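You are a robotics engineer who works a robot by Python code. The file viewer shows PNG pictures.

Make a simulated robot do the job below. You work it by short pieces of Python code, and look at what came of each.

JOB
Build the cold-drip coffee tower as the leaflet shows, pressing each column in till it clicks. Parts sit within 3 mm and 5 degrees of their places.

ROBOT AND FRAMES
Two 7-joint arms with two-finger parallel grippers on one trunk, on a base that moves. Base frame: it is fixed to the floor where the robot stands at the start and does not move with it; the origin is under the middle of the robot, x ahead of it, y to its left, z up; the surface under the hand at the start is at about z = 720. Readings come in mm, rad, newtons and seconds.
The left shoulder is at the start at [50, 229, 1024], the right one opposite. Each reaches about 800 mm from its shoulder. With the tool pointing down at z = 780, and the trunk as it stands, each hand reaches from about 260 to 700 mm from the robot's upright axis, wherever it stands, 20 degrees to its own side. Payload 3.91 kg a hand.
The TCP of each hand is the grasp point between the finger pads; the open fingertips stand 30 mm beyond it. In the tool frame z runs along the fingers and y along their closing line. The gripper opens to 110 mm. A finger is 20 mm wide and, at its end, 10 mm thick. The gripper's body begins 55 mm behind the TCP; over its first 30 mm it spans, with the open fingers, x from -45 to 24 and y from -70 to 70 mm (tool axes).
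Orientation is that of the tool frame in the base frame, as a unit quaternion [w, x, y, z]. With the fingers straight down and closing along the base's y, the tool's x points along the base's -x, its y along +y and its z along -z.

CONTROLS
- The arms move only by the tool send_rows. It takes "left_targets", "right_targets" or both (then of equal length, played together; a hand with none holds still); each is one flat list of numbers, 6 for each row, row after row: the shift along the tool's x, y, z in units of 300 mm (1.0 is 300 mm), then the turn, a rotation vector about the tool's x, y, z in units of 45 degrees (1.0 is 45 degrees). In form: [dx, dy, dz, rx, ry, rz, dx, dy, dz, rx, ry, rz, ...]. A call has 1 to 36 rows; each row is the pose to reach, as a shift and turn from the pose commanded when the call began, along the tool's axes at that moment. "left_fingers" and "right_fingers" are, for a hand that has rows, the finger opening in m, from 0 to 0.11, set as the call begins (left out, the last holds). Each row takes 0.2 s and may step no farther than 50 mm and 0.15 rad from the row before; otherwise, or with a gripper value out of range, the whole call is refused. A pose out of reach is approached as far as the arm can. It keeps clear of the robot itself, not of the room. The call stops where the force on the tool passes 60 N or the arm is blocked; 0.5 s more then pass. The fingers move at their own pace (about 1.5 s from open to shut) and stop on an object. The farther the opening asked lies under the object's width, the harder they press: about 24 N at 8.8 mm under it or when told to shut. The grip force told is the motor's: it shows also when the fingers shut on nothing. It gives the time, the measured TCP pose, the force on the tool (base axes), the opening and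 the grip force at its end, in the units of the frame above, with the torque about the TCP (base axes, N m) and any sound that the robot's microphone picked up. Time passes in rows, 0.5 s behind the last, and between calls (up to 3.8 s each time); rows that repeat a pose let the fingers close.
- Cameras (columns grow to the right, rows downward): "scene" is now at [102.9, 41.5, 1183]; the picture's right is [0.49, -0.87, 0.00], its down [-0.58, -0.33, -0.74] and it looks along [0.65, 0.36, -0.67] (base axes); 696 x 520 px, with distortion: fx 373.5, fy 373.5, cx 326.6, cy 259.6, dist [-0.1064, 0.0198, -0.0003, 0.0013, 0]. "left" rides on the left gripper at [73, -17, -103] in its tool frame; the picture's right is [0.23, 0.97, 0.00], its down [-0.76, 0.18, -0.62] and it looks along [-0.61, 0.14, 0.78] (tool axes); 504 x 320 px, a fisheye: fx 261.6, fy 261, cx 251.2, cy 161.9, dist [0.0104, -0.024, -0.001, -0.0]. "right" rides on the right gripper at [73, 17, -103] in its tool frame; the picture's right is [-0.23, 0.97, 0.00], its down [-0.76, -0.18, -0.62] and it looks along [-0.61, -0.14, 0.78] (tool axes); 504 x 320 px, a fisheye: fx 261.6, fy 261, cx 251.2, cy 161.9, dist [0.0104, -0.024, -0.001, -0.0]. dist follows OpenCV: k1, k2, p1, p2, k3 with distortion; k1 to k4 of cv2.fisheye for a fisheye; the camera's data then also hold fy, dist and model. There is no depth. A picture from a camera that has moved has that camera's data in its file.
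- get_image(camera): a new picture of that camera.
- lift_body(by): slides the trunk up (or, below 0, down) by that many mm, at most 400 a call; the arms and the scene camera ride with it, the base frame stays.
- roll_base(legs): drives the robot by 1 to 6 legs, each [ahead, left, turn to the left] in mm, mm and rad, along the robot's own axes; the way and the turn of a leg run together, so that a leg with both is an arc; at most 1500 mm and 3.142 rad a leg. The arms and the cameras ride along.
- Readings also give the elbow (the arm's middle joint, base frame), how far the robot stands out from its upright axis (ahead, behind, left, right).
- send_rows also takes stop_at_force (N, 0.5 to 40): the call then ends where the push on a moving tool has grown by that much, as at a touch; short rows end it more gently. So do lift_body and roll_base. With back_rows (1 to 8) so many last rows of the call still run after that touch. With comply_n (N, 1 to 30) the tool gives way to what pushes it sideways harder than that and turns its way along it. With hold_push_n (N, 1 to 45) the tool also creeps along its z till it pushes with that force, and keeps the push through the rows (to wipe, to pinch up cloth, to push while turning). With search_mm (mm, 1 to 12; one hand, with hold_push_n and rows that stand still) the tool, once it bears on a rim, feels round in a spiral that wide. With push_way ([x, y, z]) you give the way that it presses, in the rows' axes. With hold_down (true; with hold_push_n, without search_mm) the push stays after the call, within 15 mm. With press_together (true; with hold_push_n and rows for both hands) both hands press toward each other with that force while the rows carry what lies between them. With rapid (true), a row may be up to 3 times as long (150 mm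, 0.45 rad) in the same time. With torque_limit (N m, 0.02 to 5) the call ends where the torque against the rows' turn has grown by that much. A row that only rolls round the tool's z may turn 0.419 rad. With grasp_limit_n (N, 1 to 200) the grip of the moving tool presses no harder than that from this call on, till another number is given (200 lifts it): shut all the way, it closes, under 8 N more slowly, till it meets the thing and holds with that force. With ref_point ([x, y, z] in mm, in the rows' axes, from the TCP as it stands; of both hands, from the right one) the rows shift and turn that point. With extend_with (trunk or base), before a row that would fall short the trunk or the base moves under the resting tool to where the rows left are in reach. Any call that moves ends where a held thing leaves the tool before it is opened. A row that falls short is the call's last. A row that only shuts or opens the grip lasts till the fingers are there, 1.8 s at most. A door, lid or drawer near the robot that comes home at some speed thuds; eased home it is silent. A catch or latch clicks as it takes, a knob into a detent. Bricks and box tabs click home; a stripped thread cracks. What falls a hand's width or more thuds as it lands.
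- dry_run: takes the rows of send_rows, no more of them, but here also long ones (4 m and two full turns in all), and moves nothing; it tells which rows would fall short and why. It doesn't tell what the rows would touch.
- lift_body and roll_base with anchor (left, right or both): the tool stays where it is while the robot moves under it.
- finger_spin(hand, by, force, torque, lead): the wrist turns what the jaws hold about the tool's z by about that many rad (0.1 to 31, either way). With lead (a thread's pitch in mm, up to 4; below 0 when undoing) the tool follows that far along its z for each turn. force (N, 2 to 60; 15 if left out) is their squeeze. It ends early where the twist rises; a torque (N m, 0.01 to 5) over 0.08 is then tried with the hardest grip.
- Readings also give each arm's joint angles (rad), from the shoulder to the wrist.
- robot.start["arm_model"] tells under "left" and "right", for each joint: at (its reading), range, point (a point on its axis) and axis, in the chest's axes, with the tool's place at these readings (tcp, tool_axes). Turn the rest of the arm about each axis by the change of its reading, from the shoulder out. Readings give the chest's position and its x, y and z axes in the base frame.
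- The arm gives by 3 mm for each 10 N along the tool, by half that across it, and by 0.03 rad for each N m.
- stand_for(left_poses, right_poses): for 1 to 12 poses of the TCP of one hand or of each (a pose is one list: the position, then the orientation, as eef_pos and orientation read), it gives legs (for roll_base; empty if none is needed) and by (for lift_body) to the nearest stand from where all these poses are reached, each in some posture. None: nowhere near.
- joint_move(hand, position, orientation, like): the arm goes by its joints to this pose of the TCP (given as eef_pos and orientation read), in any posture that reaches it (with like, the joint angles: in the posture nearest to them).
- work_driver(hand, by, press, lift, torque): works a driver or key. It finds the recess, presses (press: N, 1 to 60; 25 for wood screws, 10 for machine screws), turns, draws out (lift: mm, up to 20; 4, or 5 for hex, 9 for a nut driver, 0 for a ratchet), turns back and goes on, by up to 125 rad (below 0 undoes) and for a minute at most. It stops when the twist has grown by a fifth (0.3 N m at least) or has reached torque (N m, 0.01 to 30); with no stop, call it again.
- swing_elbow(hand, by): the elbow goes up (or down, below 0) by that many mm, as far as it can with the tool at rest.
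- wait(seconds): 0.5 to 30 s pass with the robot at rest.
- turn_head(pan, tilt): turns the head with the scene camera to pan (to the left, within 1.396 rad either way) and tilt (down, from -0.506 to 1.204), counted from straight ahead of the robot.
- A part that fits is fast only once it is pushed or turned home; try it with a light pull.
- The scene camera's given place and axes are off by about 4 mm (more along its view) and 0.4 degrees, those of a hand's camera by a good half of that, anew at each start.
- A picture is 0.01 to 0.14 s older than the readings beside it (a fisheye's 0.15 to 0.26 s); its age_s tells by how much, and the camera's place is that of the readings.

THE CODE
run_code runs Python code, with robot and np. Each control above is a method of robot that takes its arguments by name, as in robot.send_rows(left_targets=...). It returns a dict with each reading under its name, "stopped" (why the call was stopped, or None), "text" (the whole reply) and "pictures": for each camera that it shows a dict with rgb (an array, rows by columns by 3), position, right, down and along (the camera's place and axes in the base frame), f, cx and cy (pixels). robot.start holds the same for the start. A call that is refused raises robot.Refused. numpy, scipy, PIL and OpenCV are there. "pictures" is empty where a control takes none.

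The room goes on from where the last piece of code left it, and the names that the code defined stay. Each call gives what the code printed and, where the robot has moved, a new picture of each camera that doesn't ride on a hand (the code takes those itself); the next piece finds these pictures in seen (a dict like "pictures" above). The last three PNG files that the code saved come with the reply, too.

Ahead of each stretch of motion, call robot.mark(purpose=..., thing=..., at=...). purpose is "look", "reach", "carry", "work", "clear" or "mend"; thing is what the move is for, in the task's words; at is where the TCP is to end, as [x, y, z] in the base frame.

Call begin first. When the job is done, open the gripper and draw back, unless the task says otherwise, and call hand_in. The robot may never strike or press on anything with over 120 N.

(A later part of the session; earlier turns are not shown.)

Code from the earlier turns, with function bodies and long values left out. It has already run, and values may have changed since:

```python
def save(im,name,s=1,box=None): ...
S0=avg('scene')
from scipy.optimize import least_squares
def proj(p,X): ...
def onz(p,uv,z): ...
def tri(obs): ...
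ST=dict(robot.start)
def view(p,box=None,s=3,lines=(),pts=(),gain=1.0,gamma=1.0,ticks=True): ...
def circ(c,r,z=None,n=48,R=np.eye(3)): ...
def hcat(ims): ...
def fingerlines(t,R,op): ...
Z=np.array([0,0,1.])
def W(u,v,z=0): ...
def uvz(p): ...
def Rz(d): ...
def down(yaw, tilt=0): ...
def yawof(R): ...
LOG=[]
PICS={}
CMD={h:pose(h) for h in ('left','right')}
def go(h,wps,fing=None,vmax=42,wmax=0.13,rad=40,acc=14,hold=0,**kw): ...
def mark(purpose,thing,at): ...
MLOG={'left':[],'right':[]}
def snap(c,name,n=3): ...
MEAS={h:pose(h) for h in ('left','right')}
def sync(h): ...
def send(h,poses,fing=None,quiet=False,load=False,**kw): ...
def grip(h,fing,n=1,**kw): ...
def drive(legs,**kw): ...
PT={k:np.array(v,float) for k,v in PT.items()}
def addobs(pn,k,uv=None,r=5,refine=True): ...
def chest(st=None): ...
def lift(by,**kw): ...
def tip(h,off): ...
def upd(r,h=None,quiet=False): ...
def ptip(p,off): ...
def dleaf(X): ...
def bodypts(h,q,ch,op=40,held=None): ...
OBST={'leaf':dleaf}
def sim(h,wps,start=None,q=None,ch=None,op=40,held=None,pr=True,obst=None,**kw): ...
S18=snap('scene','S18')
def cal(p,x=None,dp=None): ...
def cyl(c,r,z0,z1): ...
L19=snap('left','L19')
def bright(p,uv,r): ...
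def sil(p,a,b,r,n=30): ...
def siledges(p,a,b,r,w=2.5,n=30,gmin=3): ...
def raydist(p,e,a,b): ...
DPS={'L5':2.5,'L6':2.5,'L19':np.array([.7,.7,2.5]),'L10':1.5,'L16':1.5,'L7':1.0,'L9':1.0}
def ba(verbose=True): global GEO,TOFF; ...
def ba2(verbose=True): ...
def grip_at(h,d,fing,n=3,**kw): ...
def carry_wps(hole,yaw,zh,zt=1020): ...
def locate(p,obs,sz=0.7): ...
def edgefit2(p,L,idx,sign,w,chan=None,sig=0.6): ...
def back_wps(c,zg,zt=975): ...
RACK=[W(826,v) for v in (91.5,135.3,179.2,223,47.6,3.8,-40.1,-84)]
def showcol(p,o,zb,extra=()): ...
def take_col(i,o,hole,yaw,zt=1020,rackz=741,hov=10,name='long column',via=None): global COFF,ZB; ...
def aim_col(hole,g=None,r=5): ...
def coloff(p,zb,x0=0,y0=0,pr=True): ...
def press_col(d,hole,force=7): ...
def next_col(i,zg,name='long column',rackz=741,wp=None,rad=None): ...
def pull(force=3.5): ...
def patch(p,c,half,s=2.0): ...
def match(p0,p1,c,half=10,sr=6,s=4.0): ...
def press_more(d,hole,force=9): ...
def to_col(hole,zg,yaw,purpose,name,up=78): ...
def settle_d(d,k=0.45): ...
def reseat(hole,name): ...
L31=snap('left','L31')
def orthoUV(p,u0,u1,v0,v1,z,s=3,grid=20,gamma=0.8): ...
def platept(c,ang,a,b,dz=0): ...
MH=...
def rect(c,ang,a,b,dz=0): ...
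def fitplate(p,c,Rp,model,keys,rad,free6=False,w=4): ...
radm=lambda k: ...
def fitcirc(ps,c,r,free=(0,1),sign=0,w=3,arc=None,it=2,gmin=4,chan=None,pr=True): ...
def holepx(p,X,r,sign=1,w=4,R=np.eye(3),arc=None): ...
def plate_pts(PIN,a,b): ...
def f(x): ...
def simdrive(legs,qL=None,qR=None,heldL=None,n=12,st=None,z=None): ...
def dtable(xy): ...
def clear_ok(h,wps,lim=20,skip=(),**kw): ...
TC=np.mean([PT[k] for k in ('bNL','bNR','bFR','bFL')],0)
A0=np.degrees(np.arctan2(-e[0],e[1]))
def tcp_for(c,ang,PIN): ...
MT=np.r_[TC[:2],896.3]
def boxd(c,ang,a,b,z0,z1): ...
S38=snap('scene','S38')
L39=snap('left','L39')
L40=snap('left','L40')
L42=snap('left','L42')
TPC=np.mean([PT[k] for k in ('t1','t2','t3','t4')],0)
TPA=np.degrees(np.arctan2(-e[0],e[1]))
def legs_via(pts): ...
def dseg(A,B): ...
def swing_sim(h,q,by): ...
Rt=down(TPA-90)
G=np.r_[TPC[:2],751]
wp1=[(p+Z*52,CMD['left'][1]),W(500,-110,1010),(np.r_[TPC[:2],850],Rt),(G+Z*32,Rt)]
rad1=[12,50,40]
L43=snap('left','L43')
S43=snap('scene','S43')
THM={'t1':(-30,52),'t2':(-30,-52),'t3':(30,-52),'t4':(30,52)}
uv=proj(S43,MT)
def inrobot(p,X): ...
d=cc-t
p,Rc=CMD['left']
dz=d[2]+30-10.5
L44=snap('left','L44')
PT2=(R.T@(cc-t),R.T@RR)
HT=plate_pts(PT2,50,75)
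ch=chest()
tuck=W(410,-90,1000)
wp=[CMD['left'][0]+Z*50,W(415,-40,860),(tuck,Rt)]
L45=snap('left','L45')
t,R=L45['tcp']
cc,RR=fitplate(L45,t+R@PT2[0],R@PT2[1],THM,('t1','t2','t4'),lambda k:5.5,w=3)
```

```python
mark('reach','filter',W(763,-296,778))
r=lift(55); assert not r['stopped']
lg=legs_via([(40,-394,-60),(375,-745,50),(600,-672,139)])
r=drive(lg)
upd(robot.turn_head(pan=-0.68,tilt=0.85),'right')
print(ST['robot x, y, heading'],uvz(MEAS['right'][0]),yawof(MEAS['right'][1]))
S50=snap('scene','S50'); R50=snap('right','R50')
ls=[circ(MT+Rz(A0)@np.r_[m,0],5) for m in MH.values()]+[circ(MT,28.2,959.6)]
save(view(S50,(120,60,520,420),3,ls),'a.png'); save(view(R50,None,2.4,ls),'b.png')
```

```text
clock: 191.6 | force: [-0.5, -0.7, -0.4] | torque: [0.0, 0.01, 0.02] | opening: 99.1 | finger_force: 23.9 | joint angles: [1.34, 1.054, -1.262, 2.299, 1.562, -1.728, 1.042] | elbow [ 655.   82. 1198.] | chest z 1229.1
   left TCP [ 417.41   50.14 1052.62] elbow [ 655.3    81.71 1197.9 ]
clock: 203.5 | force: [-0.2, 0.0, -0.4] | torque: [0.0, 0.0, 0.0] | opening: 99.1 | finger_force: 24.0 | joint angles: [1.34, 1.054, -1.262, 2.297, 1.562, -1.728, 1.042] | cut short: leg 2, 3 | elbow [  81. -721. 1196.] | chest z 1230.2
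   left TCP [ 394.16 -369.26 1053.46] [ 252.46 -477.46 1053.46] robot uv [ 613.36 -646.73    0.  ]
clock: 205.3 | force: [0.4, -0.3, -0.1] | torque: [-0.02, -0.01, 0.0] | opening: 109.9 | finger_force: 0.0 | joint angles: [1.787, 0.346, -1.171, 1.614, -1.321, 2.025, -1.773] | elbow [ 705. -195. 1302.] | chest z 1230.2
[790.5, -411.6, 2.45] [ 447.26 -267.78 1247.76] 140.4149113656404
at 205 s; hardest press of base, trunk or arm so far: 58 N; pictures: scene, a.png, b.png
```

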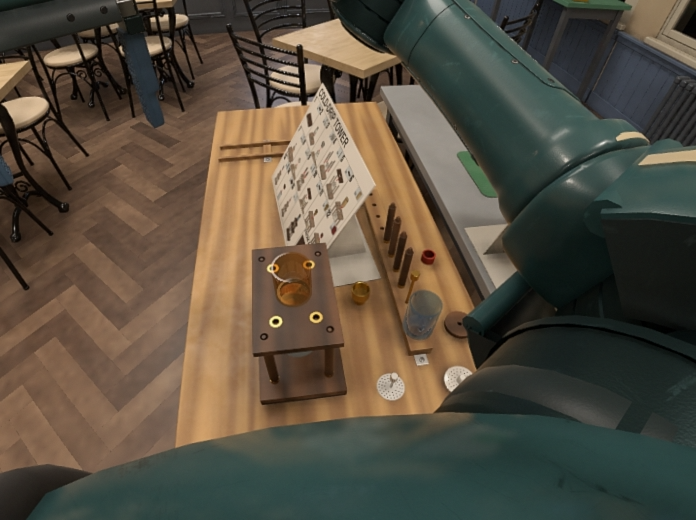

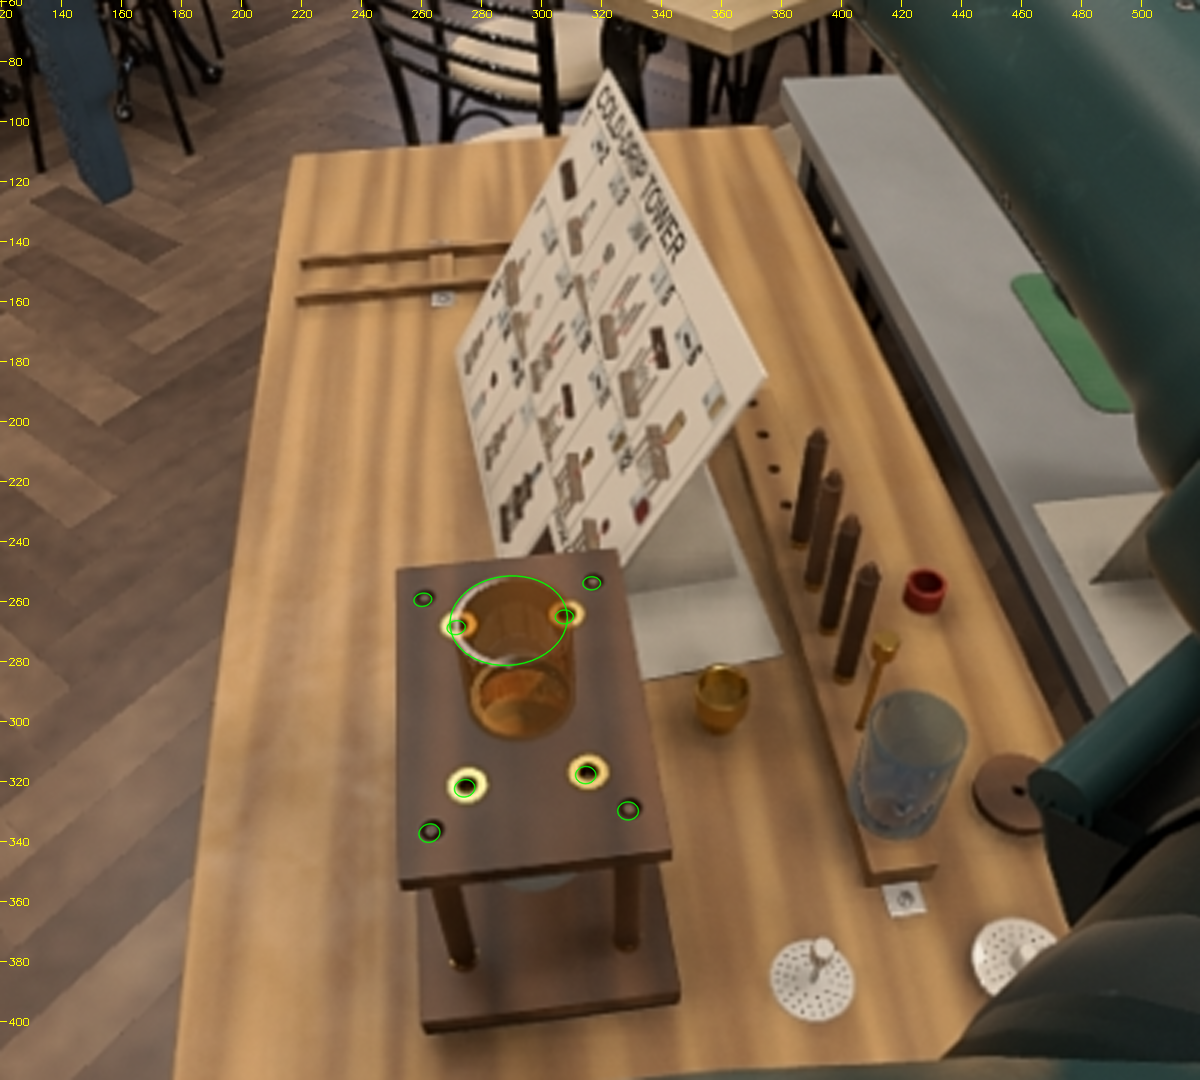

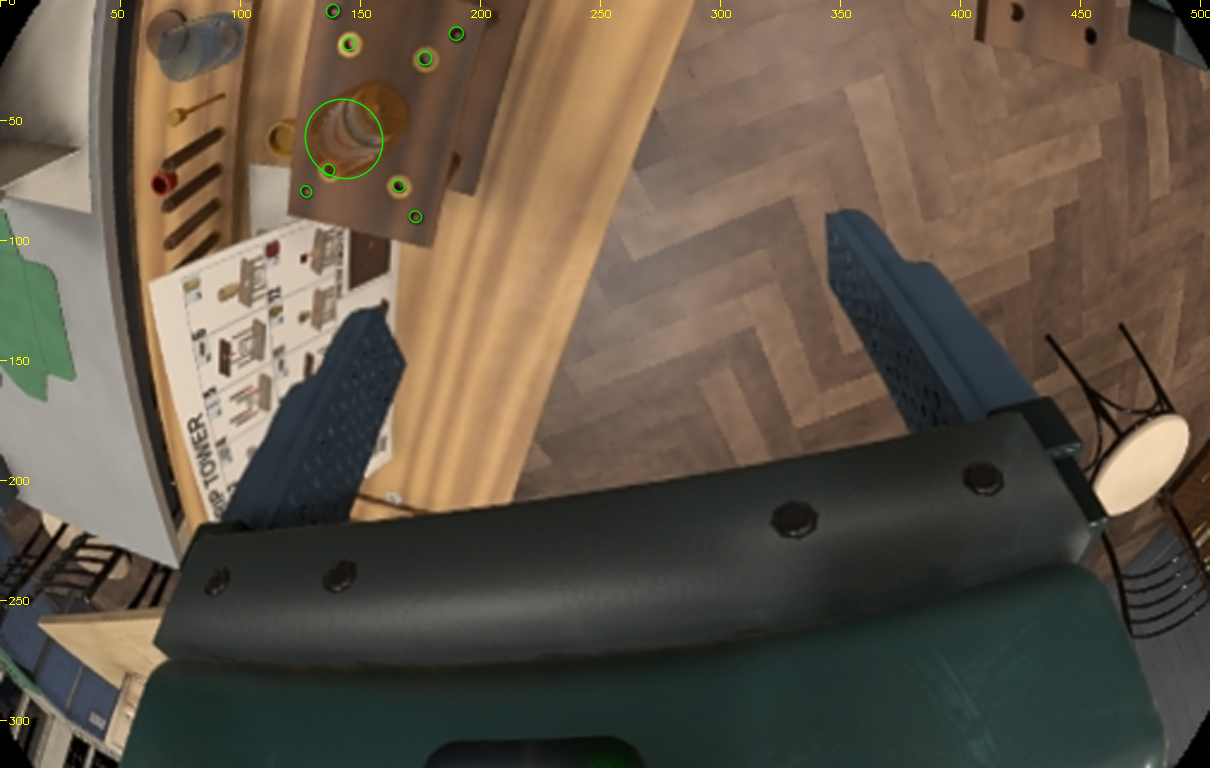

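```python
print(LOG[-2]['text'].split('\n')[-8:])
SK={'uNL':'sNL','uNR':'sNR','uFL':'sFL','uFR':'sFR'}
for k,m in SK.items(): PT[k]=MT+Rz(A0)@np.r_[MH[m],0]
def addhole(pn,k,r=5.0,w=2.5):
    uv,rr=holepx(PICS[pn],PT[k],r,w=w); addobs(pn,k,uv,refine=False)
for pn,ks in (('S38',SK),('L40',('uNL','uFL','uFR')),('L41',('uNL','uFL','uFR')),('L42',('uNL','uFL','uFR')),('L45',('uNL','uFL')),('S50',('uNR','uFR')),('R50',('uNR','uFR','uNL'))):
    for k in ks: addhole(pn,k)
for k in ('t1','t2','t3','t4'): addobs('S38',k,r=6.5); addhole('L43',k,5.5,3)
addobs('S50','c7',(409.3,247.7),refine=False); addobs('S50','lid',(459,323),3.5); addobs('S38','lid',(180,248.2),3.5)
ba2(); print(MLOG['right'][-1][0],np.unique(np.round([m[0] for m in MLOG['right']],0),axis=0).mean(0))
save(hcat([view(S50,(365,360,420,410),10),view(S50,(435,300,485,400),10)]),'a.png')
save(hcat([view(S50,(345,235,450,350),9),view(S0,(500,180,555,250),8)]),'b.png')
x=fitcirc([S50,S18,S0],W(763,-296,722),22,(0,1,2,3),sign=-1,chan=(0,0,1),w=3); FIL=x
X,r=tri([(S18,(341.8,265)),(S0,(538,218)),(L42,(338,152)),(L40,(332.7,144)),(S50,(394,375.3))]); print('filter knob',uvz(X),r)
x=fitcirc([S18,S0,S38,L19],W(877,-299,734),27,(0,1,2,3),sign=-1,chan=(0,0,1),w=3); SHW=x
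```

```text
['robot x, y, heading: [790.5, -411.8, 2.45]', 'stands out: [457.0, 295.0, 552.0, 384.0]', 'chest position: [790.5, -414.3, 1230.2]', 'chest axes: [[-0.7716, 0.6362, 0.0], [-0.6362, -0.7716, -0.0004], [-0.0002, -0.0003, 1.0]]', 'head pan, tilt: [0.513, 0.735]', 'hardest press of base, trunk or arm so far: 58 N', 'stops so far: 2', 'cut short: leg 2, 3']
left [ 1.13 -1.93 -0.5  -1.99  2.47 -3.74] +- [0.25 0.42 0.62 0.73 0.63 0.61]
right [ 0.24 -0.42  0.63 -3.11  1.51 -1.55] +- [0.43 0.47 0.72 1.46 1.19 0.9 ]
scene [-0.97  2.29 10.06 -0.64  2.57 -4.22] +- [0.55 0.89 0.72 1.17 0.77 0.59]
geo [ 23.94 -64.74  45.21  24.82   8.96   0.79] toff [-0.03  0.1   0.16 -0.06 -0.1  -0.27]
bFL [649.44 104.23 744.55] +- [0.3  0.24 0.79] uv [ 648.   -112.89]
bFR [699.08 -37.37 744.62] +- [0.38 0.27 0.81] uv [ 648.82 -262.93]
bNL [558.94  72.46 744.61] +- [0.34 0.22 0.79] uv [ 552.07 -113.46]
bNR [608.84 -69.18 744.13] +- [0.32 0.26 0.77] uv [ 553.15 -263.63]
c7 [809.23 187.35 856.47] +- [0.36 0.34 0.75] uv [826.14 -86.32]
fun [464.52  -3.52 719.64] +- [0.49 0.26 1.1 ] uv [ 438.07 -154.56]
lid [934.38 120.45 734.57] +- [0.47 0.41 0.85] uv [ 922.68 -190.32]
mFR [738.74 713.33 732.16] +- [0.82 0.58 1.28] uv [930.73 433.96]
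mNR [648.34 681.23 732.52] +- [0.66 0.54 1.14] uv [834.8  433.04]
sFL [679.41 826.72 733.05] +- [0.75 0.66 1.32] uv [911.55 560.49]
sFR [714.03 729.41 732.76] +- [0.78 0.58 1.25] uv [912.6 457.2]
sNR [657.85 708.92 732.84] +- [0.68 0.55 1.17] uv [852.81 456.12]
t1 [379.66 234.82 731.7 ] +- [0.31 0.27 0.76] uv [435.42  98.43]
t2 [414.   136.73 731.76] +- [0.3  0.24 0.75] uv [435.96  -5.5 ]
t3 [470.67 156.62 731.66] +- [0.29 0.23 0.75] uv [496.02  -5.15]
t4 [436.15 254.66 731.75] +- [0.31 0.26 0.76] uv [495.29  98.79]
uFL [641.03  76.37 896.8 ] +- [0.38 0.28 0.86] uv [ 630.97 -136.49]
uFR [675.8  -21.98 896.27] +- [0.33 0.3  0.76] uv [ 631.82 -240.8 ]
uNL [584.57  56.36 896.51] +- [0.31 0.27 0.79] uv [ 571.07 -137.03]
uNR [619.04 -41.9  896.23] +- [0.34 0.32 0.81] uv [ 571.68 -241.16]
rms 0.07127283199106868 []
{'L0': array([-1.4,  0.6, -0.4]), 'L10': array([1.4, 1.2, 0.2]), 'L12': array([-0.2,  0.2,  0.1]), 'L16': array([0.8, 1.7, 1.5]), 'L17': array([ 0.1, -0.6,  0.2]), 'L19': array([-0.1, -0.4,  1.4]), 'L2': array([ 0.2, -0. ,  0.2]), 'L22': array([-1.2,  0.1,  0.5]), 'L31': array([-0.1,  0. , -0.2]), 'L40': array([-0.2, -1.3,  0.5]), 'L41': array([1. , 0.6, 0. ]), 'L42': array([-0.5, -0.4, -0.5]), 'L43': array([-0.7,  0.2,  0.2]), 'L45': array([-1. ,  0.5, -2.7]), 'L5': array([ 0.8,  0.7, -0.3]), 'L6': array([-0. ,  0.7,  0. ]), 'L7': array([-0.4,  0.6, -0.1]), 'L8': array([0.1, 0.4, 0.1]), 'L9': array([ 0.2,  0.9, -0.6]), 'R0': array([1.3, 0.1, 0.3]), 'R50': array([ 1. , -0.2,  0.1]), 'S0': array([ 0.1, -0.1, -0.1]), 'S18': array([ 0.1, -0.1, -0. ]), 'S31': array([0.3, 0. , 0.1]), 'S38': array([ 0.3, -0.1,  0.4]), 'S50': array([ 0.1, -1.6, -0.8]), 'S7': array([0. , 0. , 0.2]), 'S8': array([ 0.1, -0. ,  0. ]), 'S9': array([ 0.1, -0. ,  0.1])}
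[  72.73  -17.5  -103.26]
[  72.5    18.61 -102.3 ] [  73.22   16.56 -102.78]
circle [812.11 -30.65 722.64  25.19] uv [ 757.88 -293.38] n 212 med res 0.15
filter knob [ 758.49 -293.46  766.45] [array([-0.4,  0.4]), array([-0.2, -0.8]), array([-0.9,  0.3]), array([ 0.1, -0.2]), array([0.3, 0.5])]
circle [935.23   0.99 728.53  29.69] uv [ 884.6  -303.55] n 288 med res 0.1
at 205 s; hardest press of base, trunk or arm so far: 58 N; pictures: a.png, b.png
```

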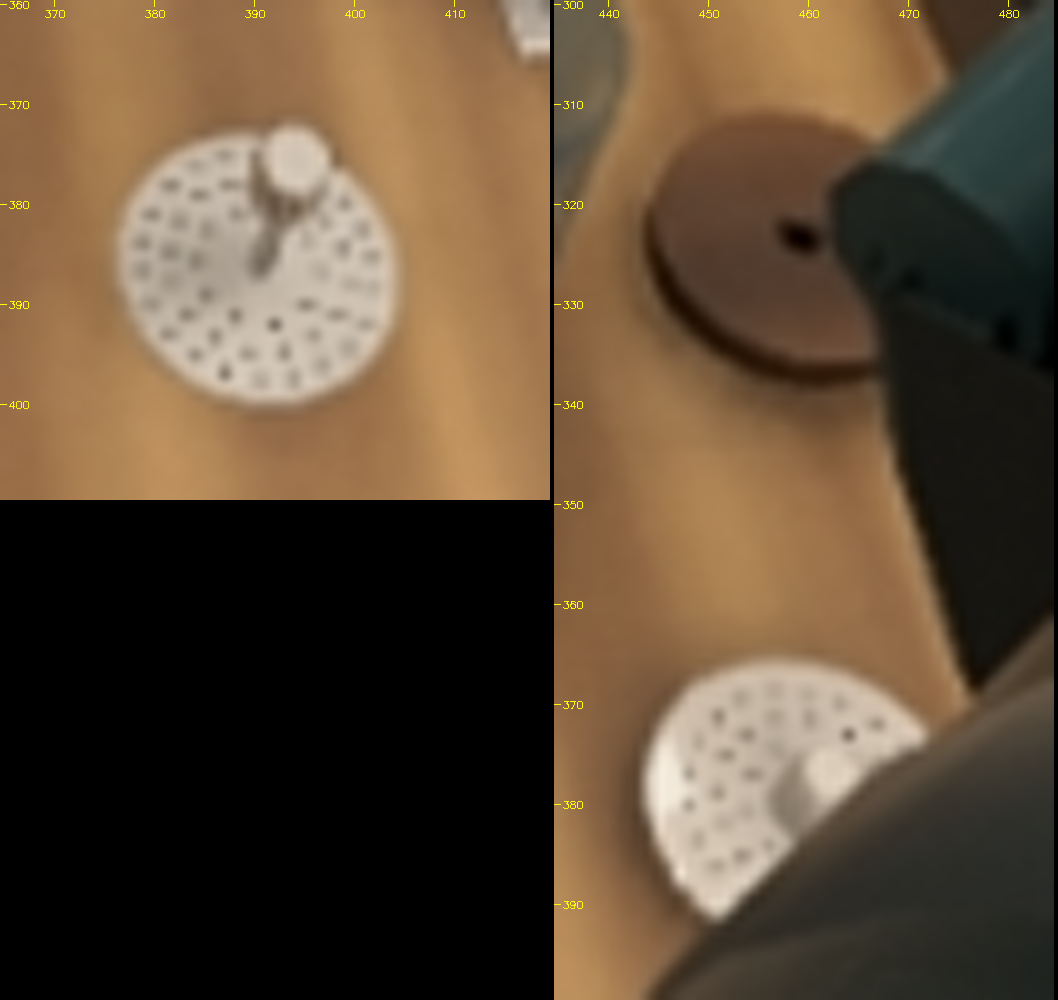

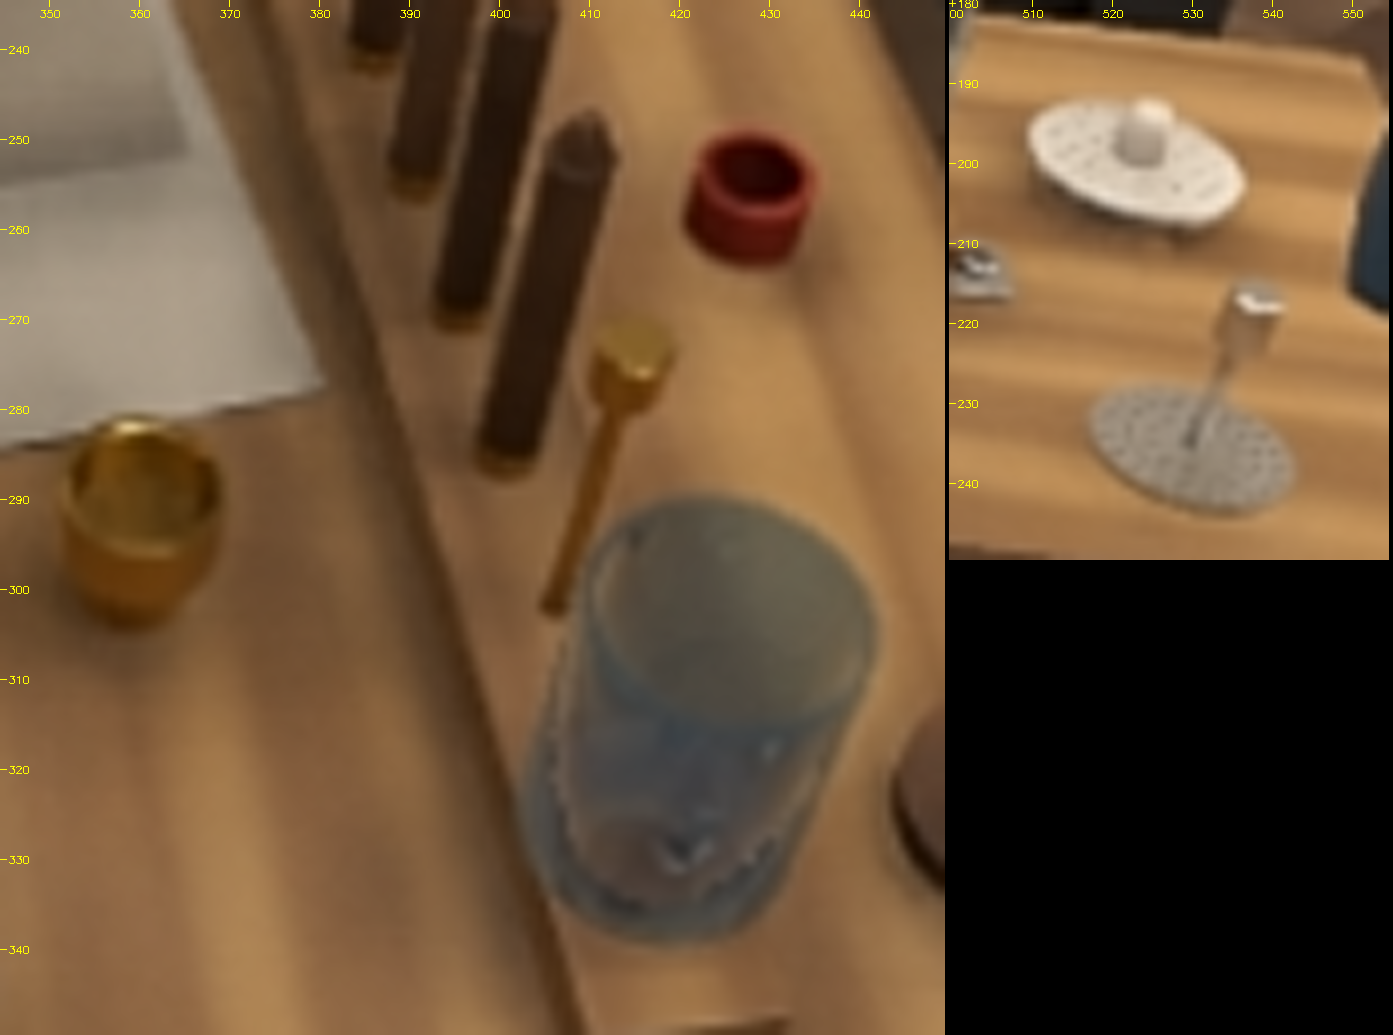

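```python
H='right'
OBST['reserv']=cyl(W(826,-192),29,720,850); OBST['needle']=cyl(W(827,-134),8,720,840)
for i in range(4,8): OBST['rack%d'%i]=cyl(RACK[i],7.5,720,858)
OBST['valve']=cyl(W(737.6,-98),18,720,760)
sync(H)
F=W(758.2,-293.4,812); Rf=down(109)
wp=[W(700,-230,1100),(np.r_[F[:2],920],Rf),(F,Rf)]; rad=[120,60]
assert clear_ok(H,wp,20,op=60,rad=rad)
sim(H,wp+[F-Z*26],op=28,rad=rad+[0])
mark('reach','filter',F-Z*26)
go(H,wp,fing=28,rad=rad,hold=1)
R51=snap(H,'R51'); S51=snap('scene','S51')
ls=[circ(F,24,722),circ(F,5.5,766.5),circ(F,5.5,752)]
save(view(R51,(190,30,320,160),7,ls),'a.png'); save(view(R51,None,2),'b.png')
```

```text
dry 17 every row is in reach
   clearance [('body-tower1', (33, 14)), ('body-reserv', (33, 16)), ('fing-tower1', (36, 12)), ('elbow-board2', (58, 16))] joint margin [1.18 0.77 0.87 0.   0.51 0.   1.24]
18 rows; q [ 0.74  1.31 -1.72  2.17 -2.4   0.98 -1.45] margin [1.18 0.77 0.85 0.   0.47 0.   1.24] err 0.0 elbow [1000. -278. 1155.] 
     {'body-reserv': (29, 17), 'body-tower1': (33, 17), 'fing-table': (33, 17)}
clock: 209.1 | force: [0.9, 0.3, -0.4] | torque: [0.02, -0.01, 0.01] | opening: 27.5 | finger_force: 0.1 | joint angles: [1.105, 1.344, -2.046, 2.243, -2.342, 0.974, -1.417] | elbow [ 998. -267. 1183.] | chest z 1228.6
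   TCP [811.09 -28.81 811.42] uvz [ 757.52 -291.3   811.42] lean [-0.01 -0.05] yaw 108.9 meas-cmd [-1.33  1.76 -0.58] [-0.05  0.01 -0.14]
at 209 s; hardest press of base, trunk or arm so far: 58 N; pictures: scene, a.png, b.png
```

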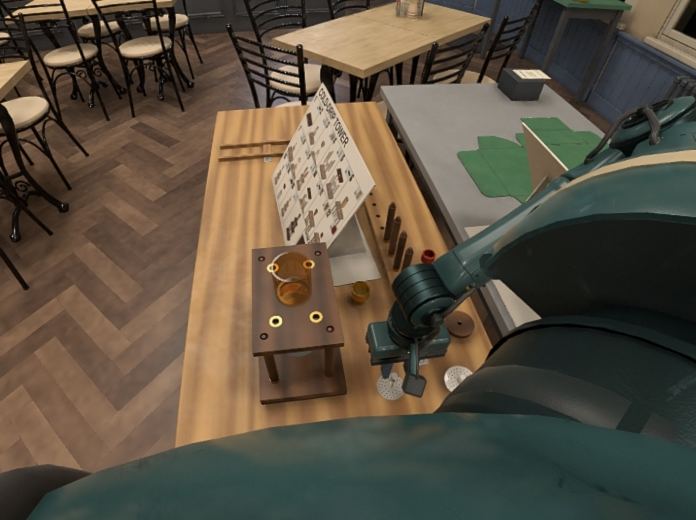

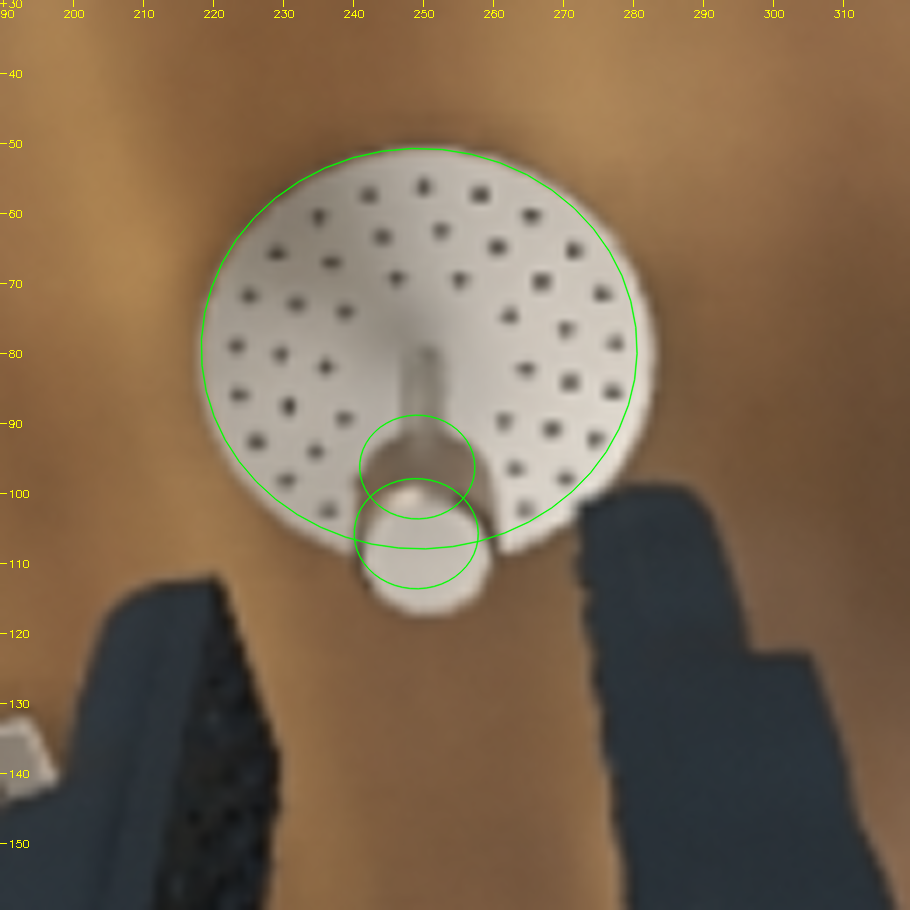

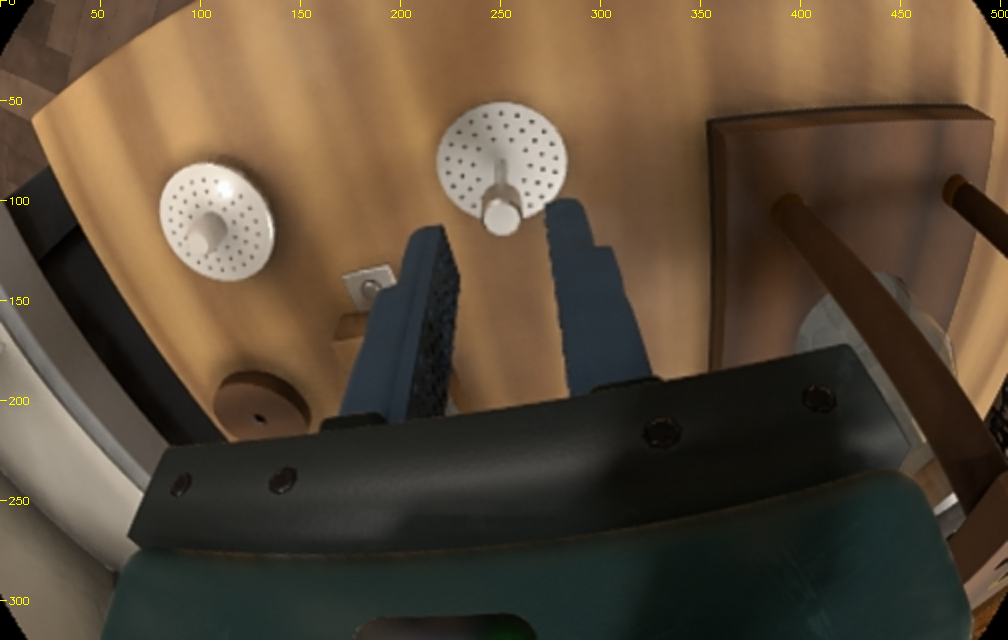

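```python
x=fitcirc([R51],np.r_[F[:2],722.3],24.6,(0,1,3),sign=-1,chan=(0,0,1),arc=(-130,130),w=4); FR_=x[3]
xs=fitcirc([R51,S18,S38,L19,S0],SHW[:3],29,(0,1,2,3),sign=-1,chan=(0,0,1),w=4); SHW=xs
t,R=R51['tcp']; d=(x[:3]-t); print(d); assert np.abs(d[:2]).max()<4
p,Rc=CMD[H]
go(H,[(p+np.r_[d[:2]*0.7,d[2]+64.5],Rc)],vmax=15,acc=6)
grip(H,5)
R52=snap(H,'R52'); t,R=R52['tcp']; zg=MEAS[H][0][2]
x=fitcirc([R52],t+R@[0,0,zg-722.3],FR_,(0,1,2),sign=-1,chan=(0,0,1),arc=(-75,75),w=5); print(R.T@(x[:3]-t))
x=fitcirc([R52],t+R@[0,0,zg-722.3],FR_,(0,1),sign=-1,chan=(0,0,1),arc=(-75,75),w=5); FO=R.T@(x[:3]-t); print(FO)
assert 9<ST['right_opening']<14
HF=(np.array([[17*np.cos(a),17*np.sin(a),FO[2]] for a in np.arange(0,6.2,0.5)]),8)
Rc=down(70); tg=np.r_[MT[:2],959.6+FO[2]+2.3+12]-Rc@[FO[0],FO[1],0]; p=CMD[H][0]
wp=[(p+Z*50,CMD[H][1]),W(755,-270,930),W(720,-225,1060),(np.r_[tg[:2],1062],Rc),(tg,Rc)]; rad=[20,60,50,15]
assert clear_ok(H,wp,20,skip=('held-chamber','held-table'),op=12,held=HF,rad=rad)
mark('carry','filter',np.r_[tg[:2],963])
go(H,wp,rad=rad,hold=1)
R53=snap(H,'R53'); S53=snap('scene','S53'); t,R=R53['tcp']
ls=[circ(MT,28.2,959.6),circ(MT,25.5,959.6),(circ(t+R@FO,FR_,R=R),1)]+[circ(PT[k],5) for k in SK]
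uv=proj(S53,MT+Z*60)
save(hcat([view(R53,(150,0,350,200),4.5,ls),view(S53,(uv[0]-35,uv[1]-45,uv[0]+35,uv[1]+55),8,ls)]),'a.png')
t,R=R52['tcp']; save(view(R52,(180,30,330,170),5,[(circ(t+R@FO,FR_,R=R),1)]),'b.png')
```

```text
circle [811.47 -29.52 722.3   25.05] uv [ 757.65 -292.1 ] n 52 med res 0.1
circle [934.51   1.29 728.83  29.47] uv [ 884.02 -303.03] n 360 med res 0.1
[  0.2   -0.79 -88.43]
clock: 210.2 | force: [0.5, -0.2, 0.7] | torque: [-0.01, 0.0, -0.01] | opening: 27.5 | finger_force: 0.1 | joint angles: [1.051, 1.292, -2.054, 2.176, -2.389, 0.925, -1.381] | elbow [ 987. -263. 1170.] | chest z 1228.6
   TCP [811.47 -29.04 787.35] uvz [ 757.8  -291.65  787.35] lean [-0.05 -0.08] yaw 108.9 meas-cmd [-0.42  1.2  -0.43] [-0.06  0.04 -0.01]
clock: 211.3 | force: [0.7, 0.6, 0.4] | mean force: [0.13, 0.11, -0.2] | torque: [-0.01, 0.0, -0.04] | opening: 11.7 | finger_force: 19.1 | joint angles: [1.051, 1.292, -2.054, 2.176, -2.389, 0.925, -1.381] | elbow [ 987. -263. 1170.] | chest z 1228.6
   TCP [811.48 -28.93 787.36] uvz [ 757.85 -291.54  787.36] lean [-0.03 -0.07] yaw 108.9 meas-cmd [-0.27  0.92 -0.28] [-0.02  0.02 -0.02]
circle [812.03 -29.18 722.19  25.05] uv [ 758.29 -291.96] n 30 med res 0.09
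[ 0.11 -0.5  64.63]
circle [812.02 -29.07 721.76  25.05] uv [ 758.32 -291.85] n 30 med res 0.1
[ 0.   -0.52 65.06]
dry 13 every row is in reach
   clearance [('body-reserv', (28, 0)), ('body-tower1', (33, 0)), ('fing-table', (43, 0)), ('fing-chamber', (45, 12))] joint margin [1.32 1.01 0.52 0.06 0.49 0.39 1.53]
clock: 214.3 | force: [-0.2, 1.4, -0.2] | torque: [0.0, -0.02, 0.02] | opening: 11.7 | finger_force: 19.8 | joint angles: [1.566, 1.009, -1.569, 2.065, -1.58, 1.574, -0.857] | elbow [ 902. -201. 1229.] | chest z 1230.5
   TCP [ 630.13   15.71 1039.37] uvz [ 600.92 -190.3  1039.37] lean [-0.    0.31] yaw 70.0 meas-cmd [ 1.21 -1.79  0.41] [ 0.31  0.01 -0.03]
at 214 s; hardest press of base, trunk or arm so far: 58 N; pictures: scene, a.png, b.png
```

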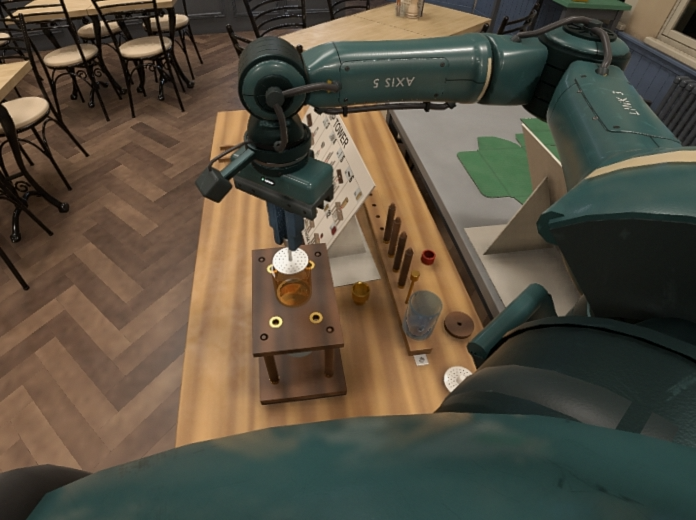

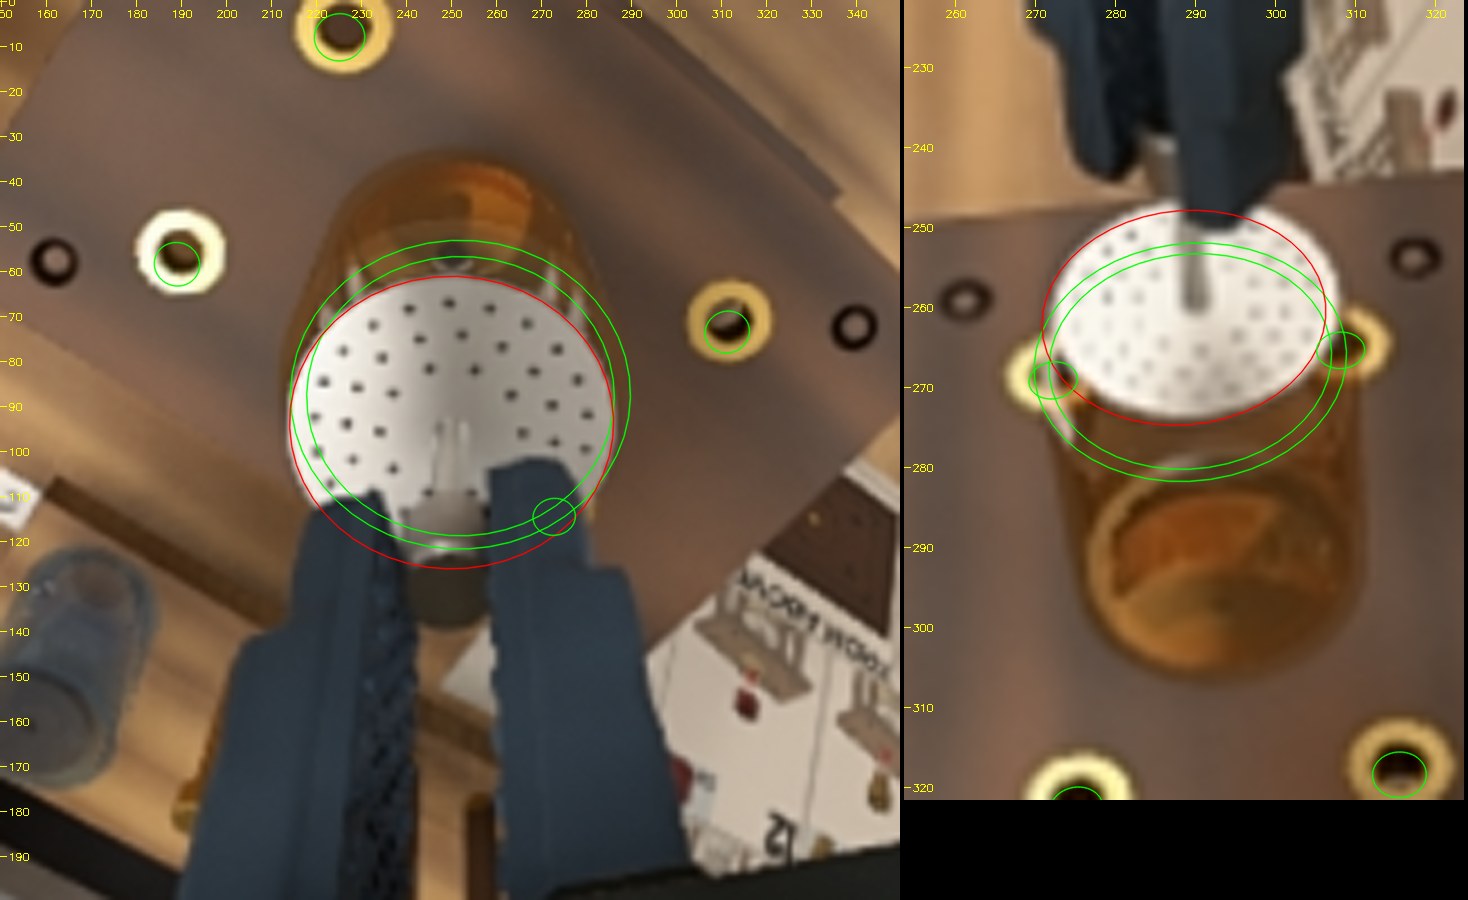

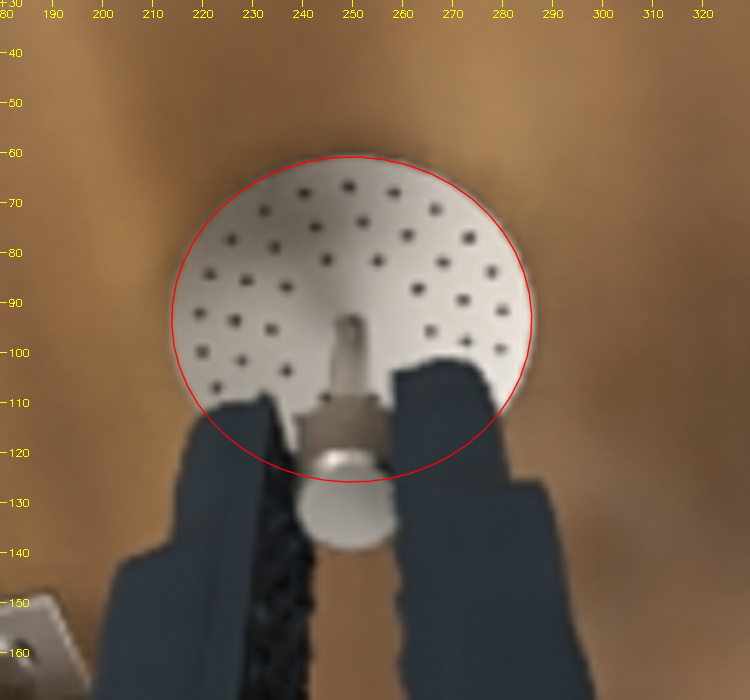

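```python
for k in ('uFR','uNL'): addhole('R53',k,w=4)
uv,_=holepx(R53,PT['uNR'],5.2,w=4,arc=(50,310)); addobs('R53','uNR',uv,refine=False)
for k in ('uNR','uFR'): addhole('S53',k)
for k in ('uNL','uFL','uNR'): addhole('S43',k)
addobs('R51','lid',(129.3,208.7),5)
DPS.update({'S50':1.5,'S53':1.5,'L45':2})
ba2(False); print(R53['dp'],R51['dp'],S53['dp'],S50['dp'])
MC2=np.mean([PT[k] for k in SK],0); print(MC2)
def fitcyl(ps,c,r,z0,z1,w=3):
    c=np.array(c[:2],float)
    for it in range(2):
        E=[siledges(p,np.r_[c,z0],np.r_[c,z1],r,w=w if it==0 else 2,gmin=2) for p in ps]
        def f(v):
            a=np.r_[c+v[:2],z0]; return np.concatenate([raydist(p,e,a,a+Z)-r-v[2] for p,ee in zip(ps,E) for e in ee if len(e)])
        s=least_squares(lambda v:np.r_[f(v),v*0.05],np.zeros(3),loss='cauchy',f_scale=0.4); c=c+s.x[:2]; r=r+s.x[2]
    print('cyl',c,r,np.median(np.abs(s.fun)),len(s.fun)); return c,r
cch,_=fitcyl([R53,S50,S43],MC2,28.2,902,945)
a=fitcirc([R53],MC2,28.2,(0,1),sign=1,chan=(0,0,1),arc=(-80,80),w=3,gmin=1.5)
b=fitcirc([S50,S43,R50],np.r_[MC2[:2],959.6],28.2,(0,1,2),sign=0,arc=(100,260),w=2,gmin=2)
t,R=L39['tcp']; i_=fitcirc([L39],t+R@[-1.9,0,-1.7],25.6,(0,1,3),sign=0,arc=(-100,100),w=3,gmin=1); print(R.T@(i_[:3]-t))
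print('disc',ptip(R53,FO),'delta',cch-ptip(R53,FO)[:2])
```

```text
left [ 1.12 -2.04 -0.29 -2.1   2.35 -3.44] +- [0.26 0.41 0.6  0.73 0.64 0.61]
right [ 0.08 -0.22  0.87 -2.98  1.59 -1.39] +- [0.43 0.47 0.7  1.4  1.16 0.86]
scene [-1.03  2.86 10.27 -0.04  2.77 -3.99] +- [0.57 0.89 0.7  1.13 0.8  0.59]
geo [ 23.94 -64.65  45.11  24.76   8.95   0.71] toff [ 0.02  0.04  0.2  -0.19 -0.27 -0.38]
rms 0.06968176048104263 []
[  72.68  -17.44 -103.3 ]
[1.28 1.1  1.35] [ 0.35 -0.41 -0.28] [-0.01 -1.56 -1.06] [-0.09 -1.55 -1.22]
[629.99  17.18 895.77]
cyl [630.99  16.  ] 28.71044837734491 0.17981414584613065 155
circle [630.74  15.38 895.77  28.2 ] uv [ 601.38 -190.8 ] n 32 med res 0.1
circle [631.76  16.1  957.18  28.2 ] uv [ 602.58 -190.46] n 82 med res 0.3
circle [735.13 600.59 801.53  25.86] uv [890.61 328.53] n 39 med res 0.14
[-1.64  0.05 -1.7 ]
disc [631.13  16.38 975.33] delta [-0.14 -0.38]
at 214 s; hardest press of base, trunk or arm so far: 58 N; pictures: none, as the robot has not moved
```

```python
CHC=np.array([630.95,15.8,959.0])
def loc_sockets(p,keys=('uFR','uNL'),sz=1.5):
    return locate(p,[(PT[k],holepx(p,PT[k],5.0,w=4.5)[0]) for k in keys],sz)
d=(CHC-ptip(R53,FO))[:2]
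p,R=CMD[H]
send(H,[(p+np.r_[d*0.7,-4],R),(p+np.r_[d,-8.5],R),(p+np.r_[d,-10],R),(p+np.r_[d,-10],R)])
R54=snap(H,'R54'); loc_sockets(R54); d=CHC-ptip(R54,FO); print(d); assert np.abs(d[:2]).max()<2.5
p,R=CMD[H]; d=d[:2]*0.85
zs=[0.7,2.5,4.5,6.5,9,12,16,21,26,31,36,41,46,51,55,58,60.5,63,65,67,69,71]
send(H,[(p+np.r_[d,-z],R) for z in zs],stop_at_force=2.5)
R55=snap(H,'R55'); S55=snap('scene','S55'); t,R=R55['tcp']
print('disc',tip(H,FO))
uv=proj(S55,MT+Z*60)
save(hcat([view(R55,(130,0,370,220),3.6,[(circ(t+R@FO,FR_,R=R),1)]),view(S55,(uv[0]-35,uv[1]-45,uv[0]+35,uv[1]+55),8)]),'a.png')
```

```text
clock: 215.2 | force: [-0.1, 0.4, -0.8] | torque: [-0.02, 0.03, 0.0] | opening: 11.7 | finger_force: 19.0 | joint angles: [1.546, 1.004, -1.578, 2.061, -1.602, 1.557, -0.857] | elbow [ 901. -199. 1226.] | chest z 1230.5
   TCP [ 629.42   16.36 1029.38] uvz [ 600.45 -189.45 1029.38] lean [0.15 0.4 ] yaw 70.2 meas-cmd [ 0.37 -0.1   0.32] [ 0.33 -0.15  0.17]
locate dp [-0.47 -1.27  1.82] res [-0.03 -0.08  0.02  0.08]
[ 1.13  0.37 -6.41]
clock: 219.6 | force: [0.4, 0.1, 0.1] | torque: [0.02, 0.03, -0.02] | opening: 11.7 | finger_force: 19.3 | joint angles: [1.445, 0.99, -1.667, 2.03, -1.73, 1.426, -0.857] | stopped in row 19 (right hand): the force on the tool changed by as much as was asked; the commanded pose now lies on the row's line, as far along as the tool got | elbow [ 897. -202. 1203.] | chest z 1230.2
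   TCP [629.55  16.71 967.75] uvz [ 600.69 -189.17  967.75] lean [0.04 0.42] yaw 70.1 meas-cmd [-0.53 -0.05  9.62] [ 0.28 -0.02  0.09]
disc [630.09  17.   902.69]
at 220 s; hardest press of base, trunk or arm so far: 58 N; pictures: scene, a.png
```

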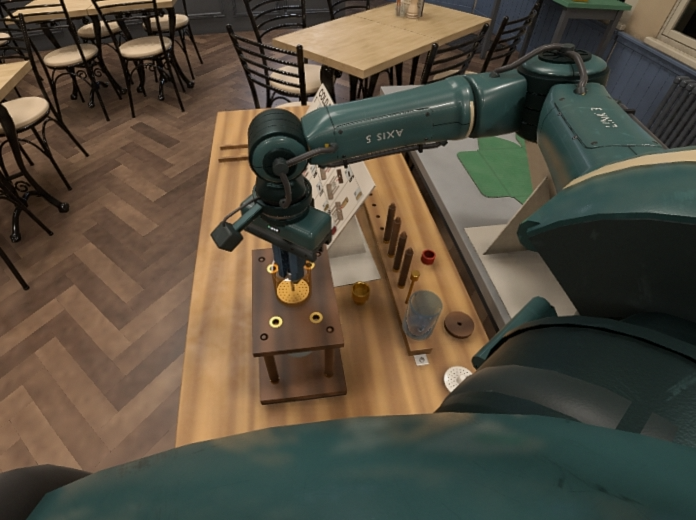

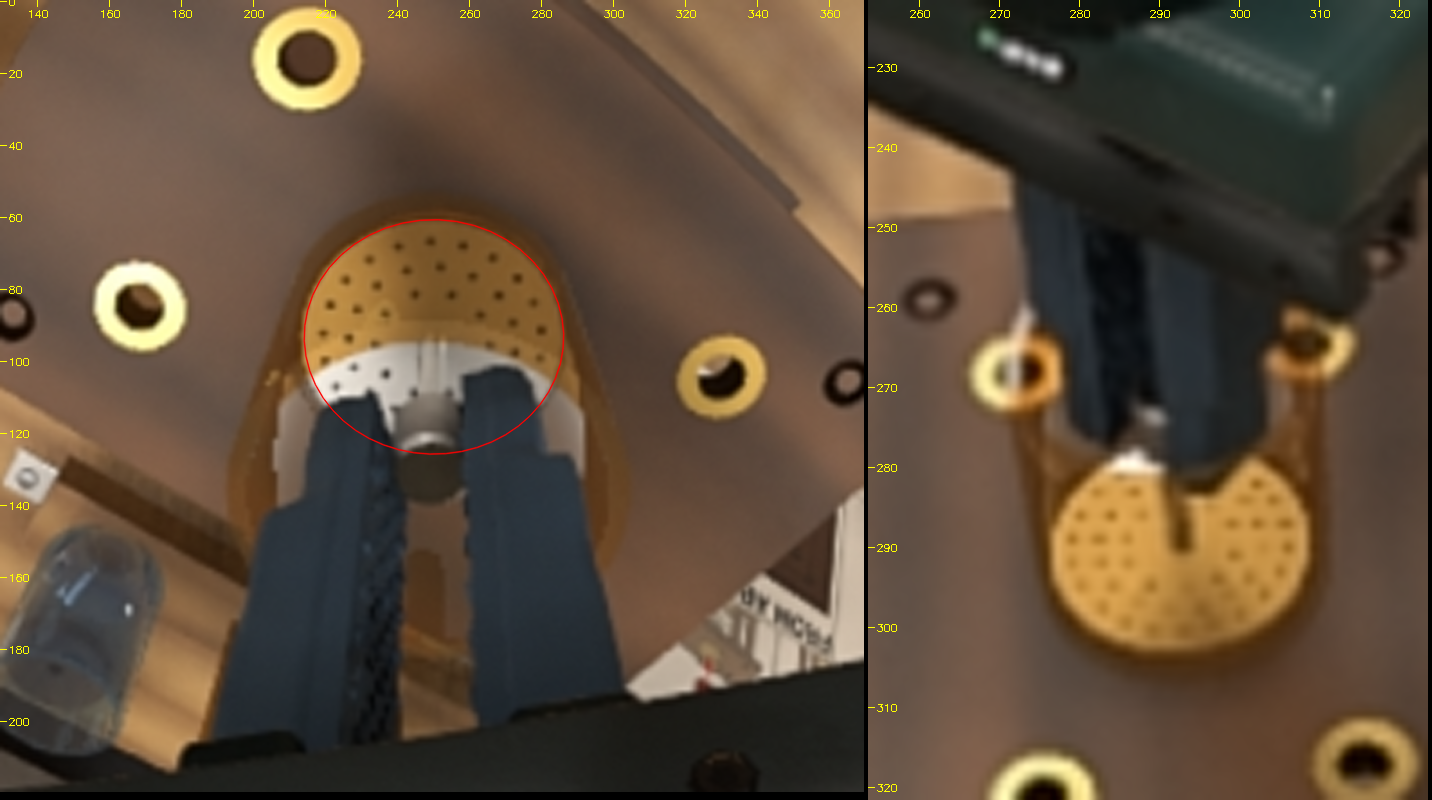

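```python
s=snap('scene','S100'); p=snap('right','R100')
save(view(s,None,2),'a.png'); save(view(p,None,2.5),'b.png')
print(list(PICS.keys()))
import os; print(os.getcwd(), os.listdir('.'))
```

```text
['S0', 'L0', 'R0', 'L1', 'S1', 'S2', 'L2', 'L3', 'S3', 'L4', 'L5', 'L6', 'L7', 'S7', 'L8', 'S8', 'S9', 'L9', 'L10', 'L11', 'S11', 'L12', 'L13', 'S13', 'L14', 'S14', 'L15', 'L16', 'S16', 'L17', 'S17', 'L18', 'S18', 'L19', 'L20', 'L21', 'L22', 'S22', 'L23', 'S23', 'L24', 'L25', 'S25', 'Lg', 'Lh', 'Sh', 'Lr', 'Ln', 'L30', 'S30', 'L31', 'S31', 'L32', 'L33', 'L34', 'S34', 'L35', 'S35', 'L36', 'S36', 'L37', 'S37', 'L38', 'S38', 'L39', 'L40', 'S40', 'L41', 'L42', 'S42', 'L43', 'S43', 'L44', 'L45', 'S50', 'R50', 'R51', 'S51', 'R52', 'R53', 'S53', 'R54', 'R55', 'S55', 'S100', 'R100']
/workdir/runs/start0 ['now.json', '.link', '.new', 'a.png', '.mark', 'c.png', '.shown', 'printed.txt', 'pics', 'b.png']
at 220 s; hardest press of base, trunk or arm so far: 58 N; pictures: a.png, b.png
```

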